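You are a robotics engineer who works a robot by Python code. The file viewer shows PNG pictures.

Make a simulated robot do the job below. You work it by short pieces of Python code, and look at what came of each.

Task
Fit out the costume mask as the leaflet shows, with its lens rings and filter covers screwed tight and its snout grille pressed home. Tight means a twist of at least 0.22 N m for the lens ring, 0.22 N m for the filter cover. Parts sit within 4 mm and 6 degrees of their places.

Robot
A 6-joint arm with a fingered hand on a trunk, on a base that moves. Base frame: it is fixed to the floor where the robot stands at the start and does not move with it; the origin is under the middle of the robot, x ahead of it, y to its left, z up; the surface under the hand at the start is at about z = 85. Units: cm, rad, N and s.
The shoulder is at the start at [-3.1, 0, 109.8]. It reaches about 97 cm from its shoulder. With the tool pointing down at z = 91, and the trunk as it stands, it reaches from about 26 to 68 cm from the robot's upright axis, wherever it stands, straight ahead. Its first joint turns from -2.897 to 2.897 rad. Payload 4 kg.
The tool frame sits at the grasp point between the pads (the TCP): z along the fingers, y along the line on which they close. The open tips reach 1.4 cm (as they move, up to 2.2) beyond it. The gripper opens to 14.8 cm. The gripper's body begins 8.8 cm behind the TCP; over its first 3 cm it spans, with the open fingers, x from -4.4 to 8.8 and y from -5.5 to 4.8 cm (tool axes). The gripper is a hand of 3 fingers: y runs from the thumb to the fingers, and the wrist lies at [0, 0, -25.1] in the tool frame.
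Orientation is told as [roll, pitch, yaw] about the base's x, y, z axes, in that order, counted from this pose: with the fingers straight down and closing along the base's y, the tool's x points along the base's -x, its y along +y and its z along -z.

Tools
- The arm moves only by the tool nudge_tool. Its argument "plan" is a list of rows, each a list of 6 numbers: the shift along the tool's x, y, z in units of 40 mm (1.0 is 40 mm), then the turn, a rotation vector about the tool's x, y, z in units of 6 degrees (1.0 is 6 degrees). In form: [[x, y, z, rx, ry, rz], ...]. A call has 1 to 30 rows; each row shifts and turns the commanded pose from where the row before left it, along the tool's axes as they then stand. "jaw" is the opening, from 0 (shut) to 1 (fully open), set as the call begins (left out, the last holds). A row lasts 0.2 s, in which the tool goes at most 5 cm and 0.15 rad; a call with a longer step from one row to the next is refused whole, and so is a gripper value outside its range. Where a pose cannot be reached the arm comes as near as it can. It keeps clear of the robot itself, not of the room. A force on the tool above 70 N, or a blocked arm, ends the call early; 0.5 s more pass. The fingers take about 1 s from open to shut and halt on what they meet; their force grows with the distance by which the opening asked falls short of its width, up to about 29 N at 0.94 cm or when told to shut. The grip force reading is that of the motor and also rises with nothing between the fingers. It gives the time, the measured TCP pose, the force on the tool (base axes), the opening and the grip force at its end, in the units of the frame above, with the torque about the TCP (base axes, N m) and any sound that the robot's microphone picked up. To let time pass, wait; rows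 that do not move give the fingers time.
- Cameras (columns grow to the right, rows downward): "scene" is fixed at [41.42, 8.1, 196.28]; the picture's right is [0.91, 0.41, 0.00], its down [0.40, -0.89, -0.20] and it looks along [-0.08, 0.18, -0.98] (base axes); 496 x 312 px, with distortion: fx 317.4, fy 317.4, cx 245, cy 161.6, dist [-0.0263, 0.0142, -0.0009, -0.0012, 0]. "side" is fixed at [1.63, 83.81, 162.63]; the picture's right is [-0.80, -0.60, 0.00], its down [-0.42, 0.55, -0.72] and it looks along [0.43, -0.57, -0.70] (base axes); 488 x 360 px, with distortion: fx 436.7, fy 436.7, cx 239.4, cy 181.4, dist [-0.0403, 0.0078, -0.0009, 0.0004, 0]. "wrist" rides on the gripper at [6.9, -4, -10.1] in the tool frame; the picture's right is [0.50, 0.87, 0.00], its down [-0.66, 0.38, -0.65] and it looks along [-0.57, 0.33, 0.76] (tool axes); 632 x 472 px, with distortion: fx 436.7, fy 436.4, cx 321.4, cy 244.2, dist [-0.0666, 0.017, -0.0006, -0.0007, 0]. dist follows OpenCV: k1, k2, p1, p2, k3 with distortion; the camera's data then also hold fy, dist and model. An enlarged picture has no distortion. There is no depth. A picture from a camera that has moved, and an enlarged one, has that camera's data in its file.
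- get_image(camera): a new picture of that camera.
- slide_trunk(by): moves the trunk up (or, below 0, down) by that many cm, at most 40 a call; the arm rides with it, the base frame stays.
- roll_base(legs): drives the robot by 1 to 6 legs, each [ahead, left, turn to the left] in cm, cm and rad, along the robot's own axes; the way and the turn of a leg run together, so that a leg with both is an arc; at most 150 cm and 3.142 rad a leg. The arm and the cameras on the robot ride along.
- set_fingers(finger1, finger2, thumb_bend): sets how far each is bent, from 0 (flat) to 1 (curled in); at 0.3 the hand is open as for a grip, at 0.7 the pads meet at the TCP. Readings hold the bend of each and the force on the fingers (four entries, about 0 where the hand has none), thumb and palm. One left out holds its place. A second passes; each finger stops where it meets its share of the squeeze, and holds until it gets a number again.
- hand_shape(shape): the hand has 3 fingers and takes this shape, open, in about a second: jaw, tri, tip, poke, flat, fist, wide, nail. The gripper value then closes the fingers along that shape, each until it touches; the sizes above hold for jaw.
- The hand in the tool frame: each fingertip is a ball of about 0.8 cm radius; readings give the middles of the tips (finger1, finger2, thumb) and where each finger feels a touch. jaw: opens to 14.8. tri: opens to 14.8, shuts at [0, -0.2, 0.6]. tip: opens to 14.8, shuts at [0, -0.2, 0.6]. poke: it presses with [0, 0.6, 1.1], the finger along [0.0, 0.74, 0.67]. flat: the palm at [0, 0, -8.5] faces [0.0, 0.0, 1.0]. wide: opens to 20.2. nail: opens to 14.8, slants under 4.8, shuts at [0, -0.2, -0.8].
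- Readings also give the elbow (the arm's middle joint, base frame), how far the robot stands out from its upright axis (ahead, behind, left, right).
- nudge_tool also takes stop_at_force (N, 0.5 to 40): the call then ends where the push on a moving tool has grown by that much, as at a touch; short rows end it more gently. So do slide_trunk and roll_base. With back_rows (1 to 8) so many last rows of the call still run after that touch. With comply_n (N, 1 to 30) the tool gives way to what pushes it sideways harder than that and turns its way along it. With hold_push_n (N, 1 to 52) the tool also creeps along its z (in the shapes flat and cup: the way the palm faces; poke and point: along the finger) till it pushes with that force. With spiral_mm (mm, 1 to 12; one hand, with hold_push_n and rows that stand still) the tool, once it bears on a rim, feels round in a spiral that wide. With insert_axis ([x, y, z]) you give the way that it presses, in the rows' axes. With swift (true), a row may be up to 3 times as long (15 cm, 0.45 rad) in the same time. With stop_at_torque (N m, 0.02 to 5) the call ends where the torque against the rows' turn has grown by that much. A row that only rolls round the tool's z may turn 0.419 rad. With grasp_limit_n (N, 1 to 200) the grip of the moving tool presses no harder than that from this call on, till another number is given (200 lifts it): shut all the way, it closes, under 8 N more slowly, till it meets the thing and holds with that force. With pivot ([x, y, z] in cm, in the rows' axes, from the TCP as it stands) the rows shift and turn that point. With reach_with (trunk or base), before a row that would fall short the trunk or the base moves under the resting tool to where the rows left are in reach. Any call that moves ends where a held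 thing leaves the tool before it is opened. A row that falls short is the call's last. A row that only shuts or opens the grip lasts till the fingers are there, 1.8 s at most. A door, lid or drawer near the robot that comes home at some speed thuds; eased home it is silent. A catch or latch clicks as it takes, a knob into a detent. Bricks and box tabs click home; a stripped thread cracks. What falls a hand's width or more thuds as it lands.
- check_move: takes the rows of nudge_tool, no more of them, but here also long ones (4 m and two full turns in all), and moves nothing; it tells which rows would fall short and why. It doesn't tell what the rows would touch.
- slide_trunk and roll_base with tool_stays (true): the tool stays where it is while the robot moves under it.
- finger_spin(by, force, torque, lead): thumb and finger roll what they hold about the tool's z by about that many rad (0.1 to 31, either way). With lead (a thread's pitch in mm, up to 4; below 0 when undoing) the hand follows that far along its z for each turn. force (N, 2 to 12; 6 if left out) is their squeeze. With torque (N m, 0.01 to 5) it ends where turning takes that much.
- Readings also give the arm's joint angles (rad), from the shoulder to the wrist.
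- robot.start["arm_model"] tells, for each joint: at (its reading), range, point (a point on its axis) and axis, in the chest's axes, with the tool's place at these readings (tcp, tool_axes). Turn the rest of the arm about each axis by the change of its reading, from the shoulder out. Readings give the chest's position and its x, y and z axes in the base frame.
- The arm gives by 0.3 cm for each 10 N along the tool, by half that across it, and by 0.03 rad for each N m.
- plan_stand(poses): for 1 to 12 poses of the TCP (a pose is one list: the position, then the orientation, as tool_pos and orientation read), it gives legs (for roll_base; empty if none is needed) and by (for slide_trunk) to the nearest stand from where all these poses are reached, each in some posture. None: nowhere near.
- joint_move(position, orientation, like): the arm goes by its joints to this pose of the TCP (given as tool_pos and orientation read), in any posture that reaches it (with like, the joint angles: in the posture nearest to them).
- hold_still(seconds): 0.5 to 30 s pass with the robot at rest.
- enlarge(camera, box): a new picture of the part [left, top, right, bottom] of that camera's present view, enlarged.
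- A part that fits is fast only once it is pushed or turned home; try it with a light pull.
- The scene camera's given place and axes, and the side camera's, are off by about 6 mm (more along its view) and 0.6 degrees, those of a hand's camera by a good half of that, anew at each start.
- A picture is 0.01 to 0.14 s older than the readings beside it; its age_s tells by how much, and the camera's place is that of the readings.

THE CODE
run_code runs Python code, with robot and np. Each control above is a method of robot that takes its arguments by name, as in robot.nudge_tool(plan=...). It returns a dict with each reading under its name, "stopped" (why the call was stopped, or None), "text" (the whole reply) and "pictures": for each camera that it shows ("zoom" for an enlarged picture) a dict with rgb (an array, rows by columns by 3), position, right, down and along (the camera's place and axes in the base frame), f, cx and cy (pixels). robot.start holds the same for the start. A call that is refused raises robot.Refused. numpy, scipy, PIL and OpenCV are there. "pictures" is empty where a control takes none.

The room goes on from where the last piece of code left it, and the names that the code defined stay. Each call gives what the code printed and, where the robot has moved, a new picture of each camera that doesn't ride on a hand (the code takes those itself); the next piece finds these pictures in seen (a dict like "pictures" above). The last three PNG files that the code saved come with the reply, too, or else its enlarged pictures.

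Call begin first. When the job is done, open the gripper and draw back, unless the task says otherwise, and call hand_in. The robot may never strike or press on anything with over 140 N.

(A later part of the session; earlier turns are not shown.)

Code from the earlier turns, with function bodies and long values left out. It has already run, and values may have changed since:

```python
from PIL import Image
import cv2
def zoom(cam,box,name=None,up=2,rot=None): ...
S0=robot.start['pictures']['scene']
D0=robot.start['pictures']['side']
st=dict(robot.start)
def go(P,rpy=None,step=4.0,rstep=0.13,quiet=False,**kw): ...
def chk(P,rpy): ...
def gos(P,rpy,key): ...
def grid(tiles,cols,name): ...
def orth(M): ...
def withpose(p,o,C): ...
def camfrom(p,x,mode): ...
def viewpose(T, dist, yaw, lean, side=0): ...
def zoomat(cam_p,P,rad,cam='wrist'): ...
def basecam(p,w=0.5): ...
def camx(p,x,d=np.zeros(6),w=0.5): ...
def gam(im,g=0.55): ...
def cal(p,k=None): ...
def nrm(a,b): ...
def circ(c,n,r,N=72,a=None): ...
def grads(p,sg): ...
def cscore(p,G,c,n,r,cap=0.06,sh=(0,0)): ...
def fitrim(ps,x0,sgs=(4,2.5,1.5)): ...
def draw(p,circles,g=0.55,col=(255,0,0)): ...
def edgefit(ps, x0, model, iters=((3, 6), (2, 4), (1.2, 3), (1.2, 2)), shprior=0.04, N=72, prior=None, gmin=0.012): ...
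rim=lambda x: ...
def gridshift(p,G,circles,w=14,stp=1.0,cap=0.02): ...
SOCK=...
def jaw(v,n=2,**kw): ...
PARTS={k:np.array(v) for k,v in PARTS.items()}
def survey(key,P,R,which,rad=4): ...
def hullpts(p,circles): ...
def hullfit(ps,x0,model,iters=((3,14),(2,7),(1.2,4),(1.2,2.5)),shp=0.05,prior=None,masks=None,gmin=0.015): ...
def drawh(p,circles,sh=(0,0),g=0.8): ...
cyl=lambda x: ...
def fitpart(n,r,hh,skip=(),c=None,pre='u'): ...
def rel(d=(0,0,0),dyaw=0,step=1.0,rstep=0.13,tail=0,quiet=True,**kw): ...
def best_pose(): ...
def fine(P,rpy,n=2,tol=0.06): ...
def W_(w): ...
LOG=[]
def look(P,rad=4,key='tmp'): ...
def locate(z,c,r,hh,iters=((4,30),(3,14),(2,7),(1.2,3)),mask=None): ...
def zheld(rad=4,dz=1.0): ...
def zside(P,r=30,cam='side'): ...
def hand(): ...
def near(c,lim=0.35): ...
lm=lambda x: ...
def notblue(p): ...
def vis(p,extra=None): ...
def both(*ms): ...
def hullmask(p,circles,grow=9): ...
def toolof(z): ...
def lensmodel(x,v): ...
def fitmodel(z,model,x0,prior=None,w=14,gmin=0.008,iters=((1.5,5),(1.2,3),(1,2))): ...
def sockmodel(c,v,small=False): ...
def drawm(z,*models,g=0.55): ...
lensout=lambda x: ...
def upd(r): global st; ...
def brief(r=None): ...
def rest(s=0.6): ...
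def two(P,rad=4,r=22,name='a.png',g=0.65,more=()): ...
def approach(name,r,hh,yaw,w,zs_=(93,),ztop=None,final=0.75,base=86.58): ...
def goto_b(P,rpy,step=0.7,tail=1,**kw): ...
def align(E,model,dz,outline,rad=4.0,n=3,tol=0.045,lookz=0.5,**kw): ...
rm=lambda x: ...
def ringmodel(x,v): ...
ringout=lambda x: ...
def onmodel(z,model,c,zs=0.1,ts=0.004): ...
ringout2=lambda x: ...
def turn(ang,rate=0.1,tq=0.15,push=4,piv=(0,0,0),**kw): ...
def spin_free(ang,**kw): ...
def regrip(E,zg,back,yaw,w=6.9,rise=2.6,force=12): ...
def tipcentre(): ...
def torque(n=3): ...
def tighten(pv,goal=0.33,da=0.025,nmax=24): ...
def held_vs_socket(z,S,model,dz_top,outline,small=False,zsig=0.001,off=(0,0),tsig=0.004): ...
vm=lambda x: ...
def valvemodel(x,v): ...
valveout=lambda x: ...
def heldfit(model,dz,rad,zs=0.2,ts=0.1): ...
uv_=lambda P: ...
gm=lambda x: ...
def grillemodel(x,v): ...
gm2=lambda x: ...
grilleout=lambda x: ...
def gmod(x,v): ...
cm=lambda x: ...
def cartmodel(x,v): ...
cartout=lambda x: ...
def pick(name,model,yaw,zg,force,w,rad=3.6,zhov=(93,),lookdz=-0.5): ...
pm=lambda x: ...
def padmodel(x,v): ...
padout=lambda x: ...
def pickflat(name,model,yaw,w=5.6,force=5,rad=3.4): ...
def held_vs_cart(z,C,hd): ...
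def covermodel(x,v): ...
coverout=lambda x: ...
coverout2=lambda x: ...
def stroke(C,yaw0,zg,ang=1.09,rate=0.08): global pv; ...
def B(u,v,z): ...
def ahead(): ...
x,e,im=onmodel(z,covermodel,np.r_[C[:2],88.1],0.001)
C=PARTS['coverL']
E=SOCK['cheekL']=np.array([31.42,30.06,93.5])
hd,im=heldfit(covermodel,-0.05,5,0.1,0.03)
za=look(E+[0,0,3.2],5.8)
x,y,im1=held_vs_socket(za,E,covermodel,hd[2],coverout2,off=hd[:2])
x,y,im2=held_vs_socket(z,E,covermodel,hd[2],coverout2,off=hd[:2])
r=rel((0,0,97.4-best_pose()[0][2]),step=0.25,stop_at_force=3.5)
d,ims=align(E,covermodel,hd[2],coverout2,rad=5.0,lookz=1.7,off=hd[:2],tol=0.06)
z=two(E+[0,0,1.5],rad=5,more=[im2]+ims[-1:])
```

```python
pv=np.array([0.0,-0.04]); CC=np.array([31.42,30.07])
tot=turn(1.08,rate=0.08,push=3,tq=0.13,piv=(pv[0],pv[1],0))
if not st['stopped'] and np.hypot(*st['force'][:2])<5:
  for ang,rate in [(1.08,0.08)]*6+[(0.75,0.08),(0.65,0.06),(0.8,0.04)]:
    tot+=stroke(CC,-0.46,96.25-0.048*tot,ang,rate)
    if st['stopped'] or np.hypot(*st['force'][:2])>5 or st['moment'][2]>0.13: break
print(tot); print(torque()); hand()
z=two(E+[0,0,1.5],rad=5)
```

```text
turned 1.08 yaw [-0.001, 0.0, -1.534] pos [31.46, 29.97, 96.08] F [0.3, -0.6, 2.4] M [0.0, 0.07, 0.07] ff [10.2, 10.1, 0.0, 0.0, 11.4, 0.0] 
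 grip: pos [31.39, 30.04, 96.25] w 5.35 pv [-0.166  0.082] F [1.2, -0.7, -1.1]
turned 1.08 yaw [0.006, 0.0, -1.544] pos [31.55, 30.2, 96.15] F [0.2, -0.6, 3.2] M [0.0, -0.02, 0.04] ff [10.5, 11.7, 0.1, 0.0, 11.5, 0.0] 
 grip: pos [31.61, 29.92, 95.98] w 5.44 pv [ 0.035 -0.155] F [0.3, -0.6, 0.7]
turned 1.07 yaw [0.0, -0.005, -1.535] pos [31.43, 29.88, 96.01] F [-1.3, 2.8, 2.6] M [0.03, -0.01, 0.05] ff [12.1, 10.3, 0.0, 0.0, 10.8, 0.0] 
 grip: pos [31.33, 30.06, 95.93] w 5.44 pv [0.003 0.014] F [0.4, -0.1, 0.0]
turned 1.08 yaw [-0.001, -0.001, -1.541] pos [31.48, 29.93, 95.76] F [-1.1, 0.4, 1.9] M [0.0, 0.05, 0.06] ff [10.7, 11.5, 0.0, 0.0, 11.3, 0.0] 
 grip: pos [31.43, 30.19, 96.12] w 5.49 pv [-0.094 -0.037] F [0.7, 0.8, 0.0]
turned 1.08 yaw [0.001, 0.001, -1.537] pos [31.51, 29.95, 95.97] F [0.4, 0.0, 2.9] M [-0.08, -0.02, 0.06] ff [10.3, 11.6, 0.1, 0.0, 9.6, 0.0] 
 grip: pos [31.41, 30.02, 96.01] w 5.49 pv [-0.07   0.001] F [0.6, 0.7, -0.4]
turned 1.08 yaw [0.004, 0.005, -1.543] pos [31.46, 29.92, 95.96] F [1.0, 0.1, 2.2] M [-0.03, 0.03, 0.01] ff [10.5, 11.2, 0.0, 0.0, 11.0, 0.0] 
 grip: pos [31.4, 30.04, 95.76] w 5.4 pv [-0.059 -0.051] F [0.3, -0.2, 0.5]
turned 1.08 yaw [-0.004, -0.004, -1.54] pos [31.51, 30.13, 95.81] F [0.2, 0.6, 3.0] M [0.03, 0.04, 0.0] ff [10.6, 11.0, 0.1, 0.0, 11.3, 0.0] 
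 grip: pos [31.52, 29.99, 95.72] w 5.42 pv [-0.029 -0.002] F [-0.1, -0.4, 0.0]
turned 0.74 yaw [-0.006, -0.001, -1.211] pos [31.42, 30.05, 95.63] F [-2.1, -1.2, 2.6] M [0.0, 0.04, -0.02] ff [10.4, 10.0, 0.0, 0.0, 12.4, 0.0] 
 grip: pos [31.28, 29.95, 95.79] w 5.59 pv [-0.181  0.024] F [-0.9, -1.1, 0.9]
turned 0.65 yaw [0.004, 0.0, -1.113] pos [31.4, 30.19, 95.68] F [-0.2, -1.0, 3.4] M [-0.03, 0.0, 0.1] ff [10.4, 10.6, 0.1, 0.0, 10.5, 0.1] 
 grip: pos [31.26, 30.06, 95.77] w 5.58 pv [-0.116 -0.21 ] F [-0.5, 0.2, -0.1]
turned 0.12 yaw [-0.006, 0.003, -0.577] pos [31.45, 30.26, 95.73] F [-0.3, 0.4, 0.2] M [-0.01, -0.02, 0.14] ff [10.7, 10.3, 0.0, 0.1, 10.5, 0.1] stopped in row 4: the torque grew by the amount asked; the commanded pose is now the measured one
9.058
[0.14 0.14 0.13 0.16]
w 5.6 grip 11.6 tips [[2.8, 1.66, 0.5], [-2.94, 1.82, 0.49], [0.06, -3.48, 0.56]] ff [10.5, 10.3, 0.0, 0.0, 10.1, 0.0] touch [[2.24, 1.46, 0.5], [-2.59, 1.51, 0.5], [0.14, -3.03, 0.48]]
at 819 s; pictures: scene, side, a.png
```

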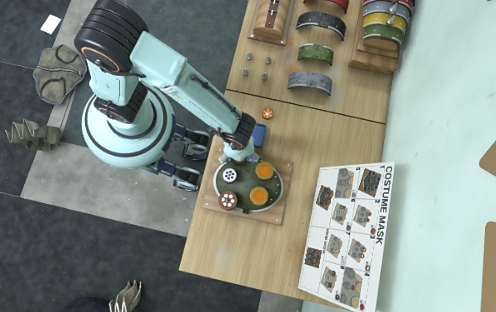

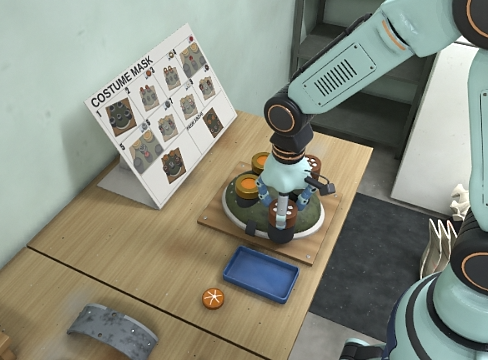

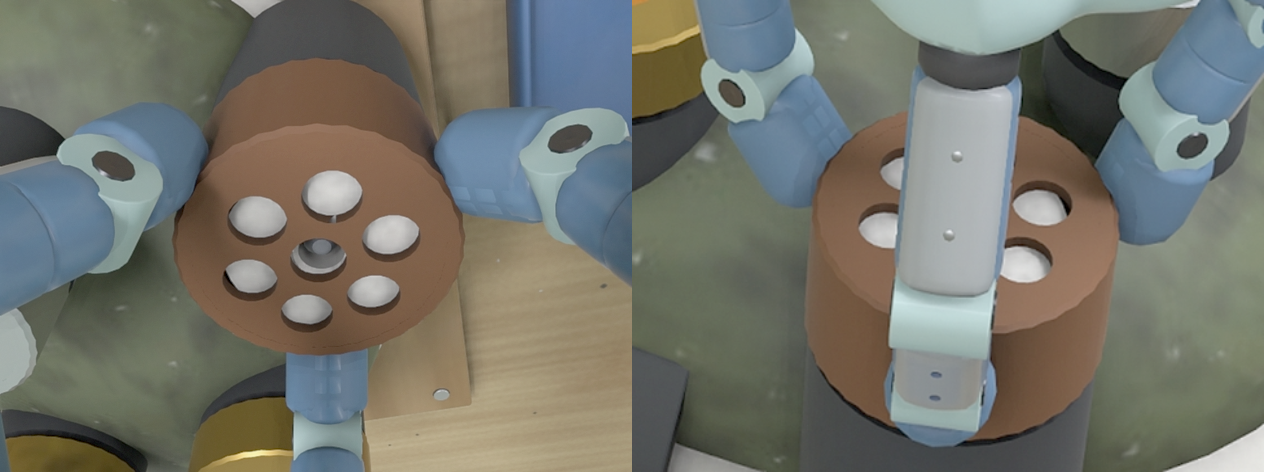

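```python
tot+=tighten(pv,goal=0.335); hand()
jaw(W_(6.6),n=3); rest(); rel((0,0,3.2),step=0.6)
z1=look(E+[0,0,1.5],5); x,e,im0=onmodel(z1,covermodel,np.array([31.42,30.07,95.85]),0.1,0.05); print('cover L',x,e)
rel((0,0,8),step=1.5); jaw(1.0)
P,R,al=viewpose((37,22.5,94),30,-0.35,0.55); print(P,chk(P,R).split('\n')[0])
gos(P,R,'f0')
zoom('wrist',[140,40,520,400],'a.png')
zoom('side',[205,135,345,260],'b.png')
```

```text
0.025 [0.17 0.18 0.15] yaw -0.599 F [0.1, 0.1, -0.3] 
0.050 [0.18 0.22 0.19] yaw -0.626 F [-2.1, -0.1, 0.2] 
0.075 [0.21 0.2  0.21] yaw -0.649 F [-0.8, -0.6, -0.8] 
0.100 [0.25 0.2  0.21] yaw -0.676 F [-2.3, -0.2, -0.4] 
0.125 [0.22 0.22 0.22] yaw -0.695 F [-2.7, -0.1, 0.0] 
0.150 [0.27 0.25 0.25] yaw -0.722 F [-0.5, -0.2, 0.3] 
0.175 [0.29 0.29 0.3 ] yaw -0.747 F [-1.5, 3.5, -0.5] 
0.200 [0.29 0.32 0.29] yaw -0.774 F [-2.0, -1.0, 0.1] 
0.225 [0.29 0.3  0.33] yaw -0.794 F [-2.9, -0.7, 2.7] 
0.250 [0.33 0.39 0.35] yaw -0.819 F [-0.1, -0.7, 0.0] 
w 5.68 grip 11.2 tips [[2.8, 1.66, 0.5], [-2.94, 1.82, 0.49], [0.03, -3.57, 0.5]] ff [10.6, 10.7, 0.0, 0.0, 10.4, 0.1] touch [[2.3, 1.39, 0.51], [-2.62, 1.47, 0.53], [0.1, -3.08, 0.51]]
rest pos [31.5, 30.26, 95.7] meanF [-0.03, -0.14, -0.22] M [-0.02, -0.01, -0.02]
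cover L [31.486 30.056 95.729  0.005  0.001] 0.46819123493848386
[ 33.741  21.925 110.946] every row is in reach
t 841.9 pos [33.68, 21.87, 110.95] ori [-0.306, 0.47, -0.426] F [0.6, 0.1, 0.1] M [0.01, 0.03, -0.02] w 14.76 grip 0.0 stop
at 842 s; pictures: scene, side, a.png, b.png
```

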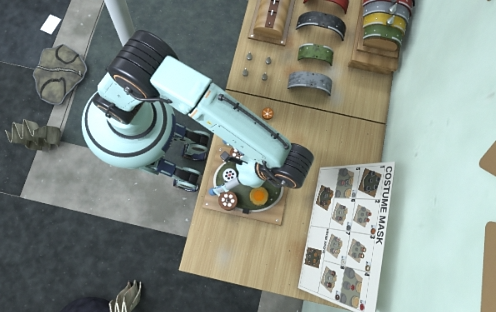

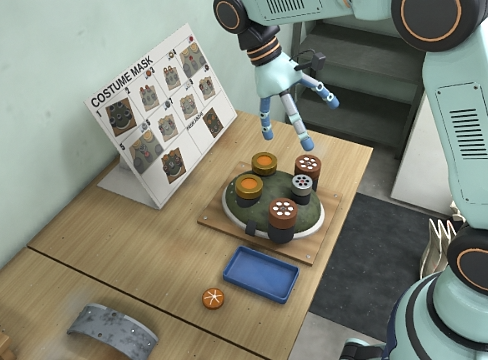

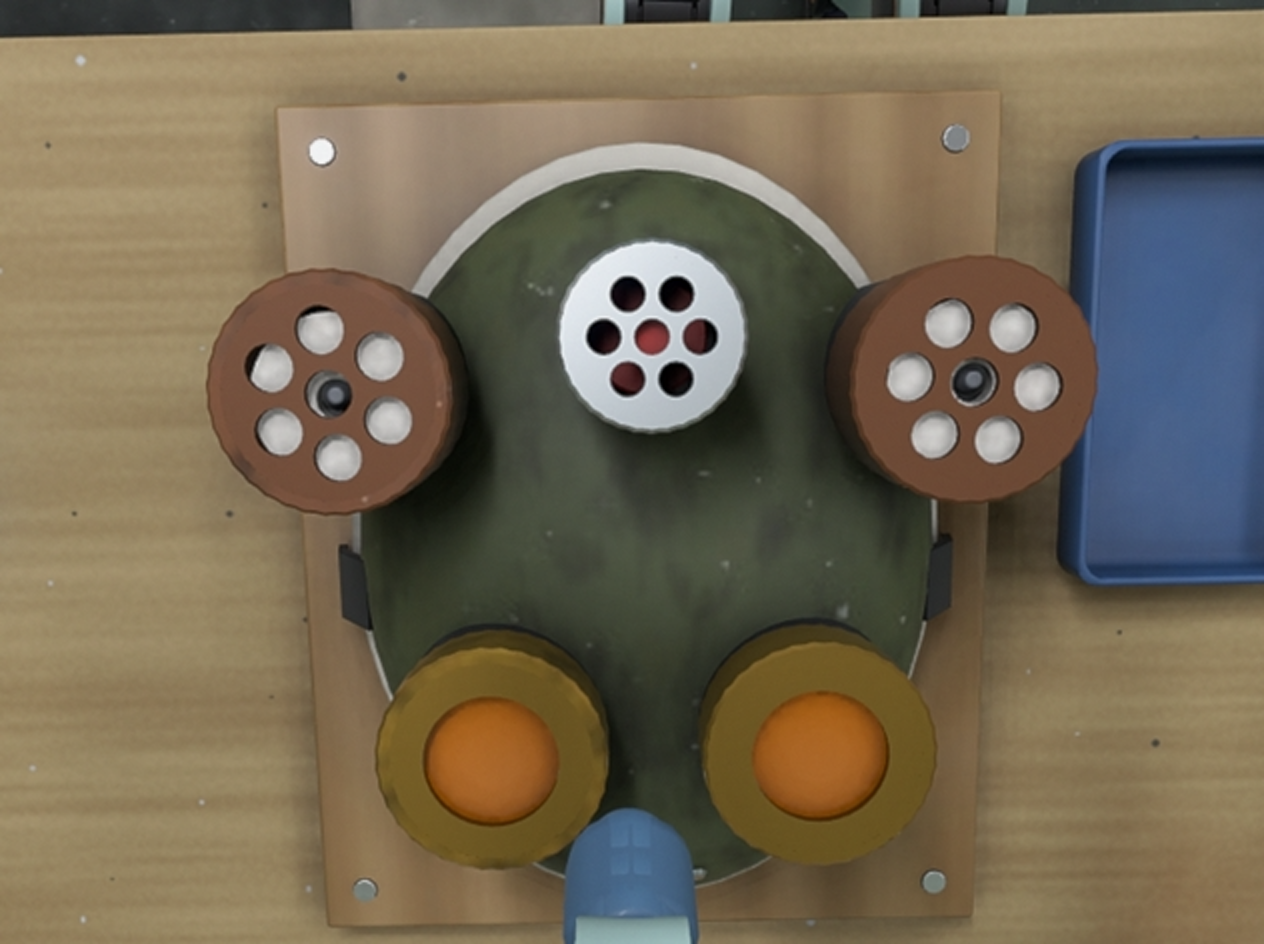

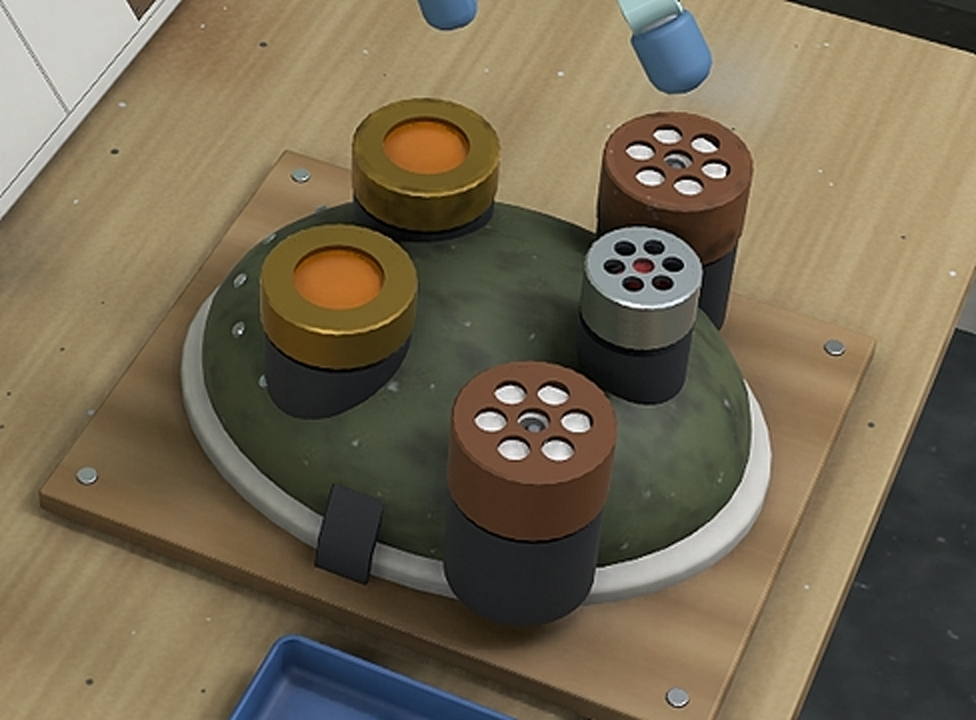

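```python
go((33,20,116),(0,0,-0.3),step=2.5,quiet=True)
go((30,-4,118),(0,0,-0.3),step=3,quiet=True)
upd(robot.roll_base(legs=[[-8,0,0]])); rest(2); brief()
a=robot.get_image(camera='scene')['pictures']['scene']['rgb']; b=robot.get_image(camera='side')['pictures']['side']['rgb']
up=lambda im:cv2.resize(np.asarray(im),None,fx=2.2,fy=2.2,interpolation=cv2.INTER_CUBIC)
Image.fromarray(np.hstack([up(S0['rgb'][:,170:420]),up(a[:,170:420])])).save('a.png')
Image.fromarray(np.hstack([up(D0['rgb'][:,20:360]),up(b[:,20:360])])).save('b.png')
print([(l['time_s'],l['text'].split('heard')[1][:20]) for l in LOG if 'heard' in l['text']], max(np.linalg.norm(l['force']) for l in LOG if 'force' in l))
```

```text
rest pos [22.0, -5.76, 118.09] meanF [-0.14, -0.1, 0.11] M [-0.01, -0.02, 0.02]
t 849.2 pos [22.0, -5.76, 118.09] ori [0.001, 0.0, -0.297] F [0.1, -0.8, 0.5] M [-0.01, -0.02, 0.02] w 14.76 grip 0.0 stop 
[(411.3, ': snap\nstopped in ro')] 21.304694318389082
at 849 s; pictures: scene, side, a.png, b.png
```

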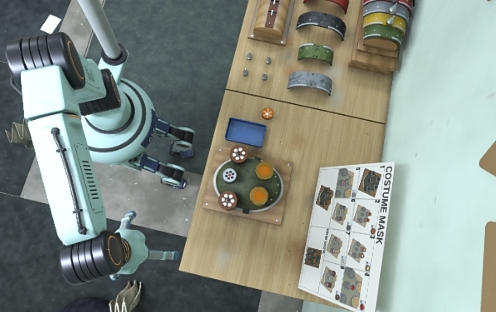

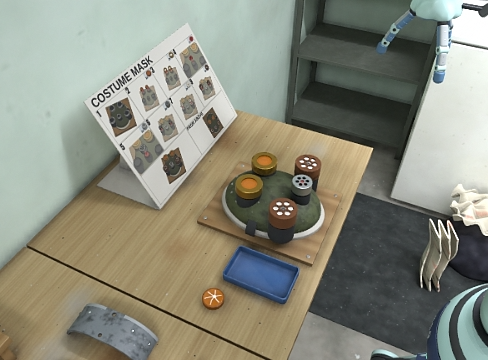

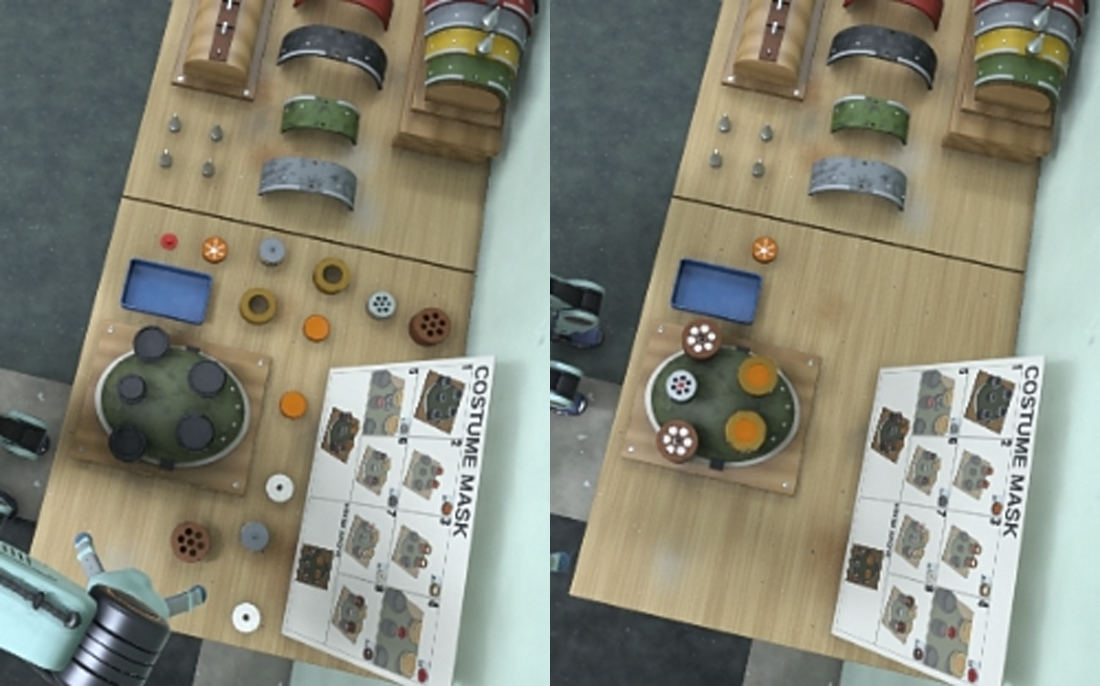

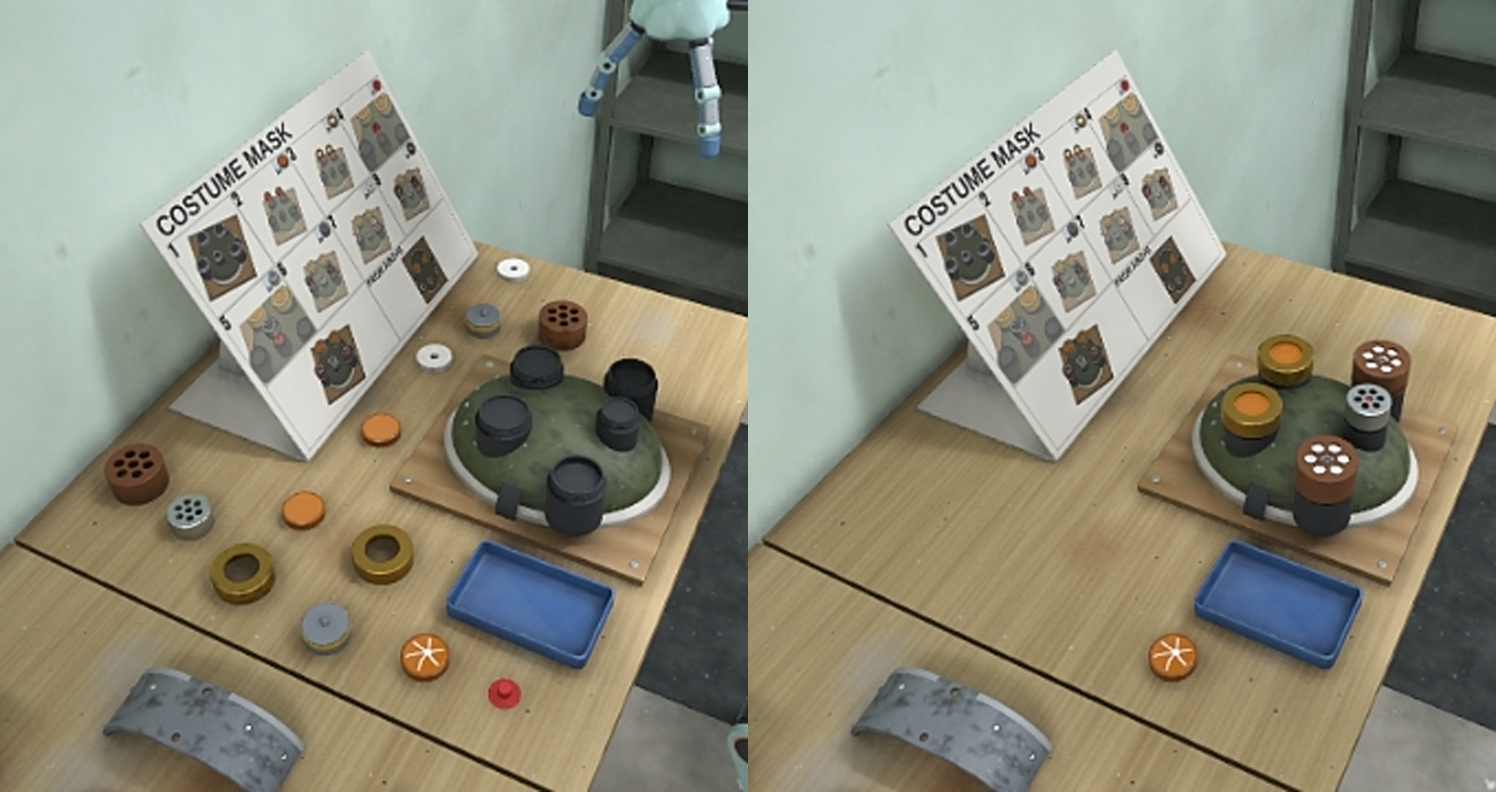

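Request:
hand_in()

```text
Handed in.
```

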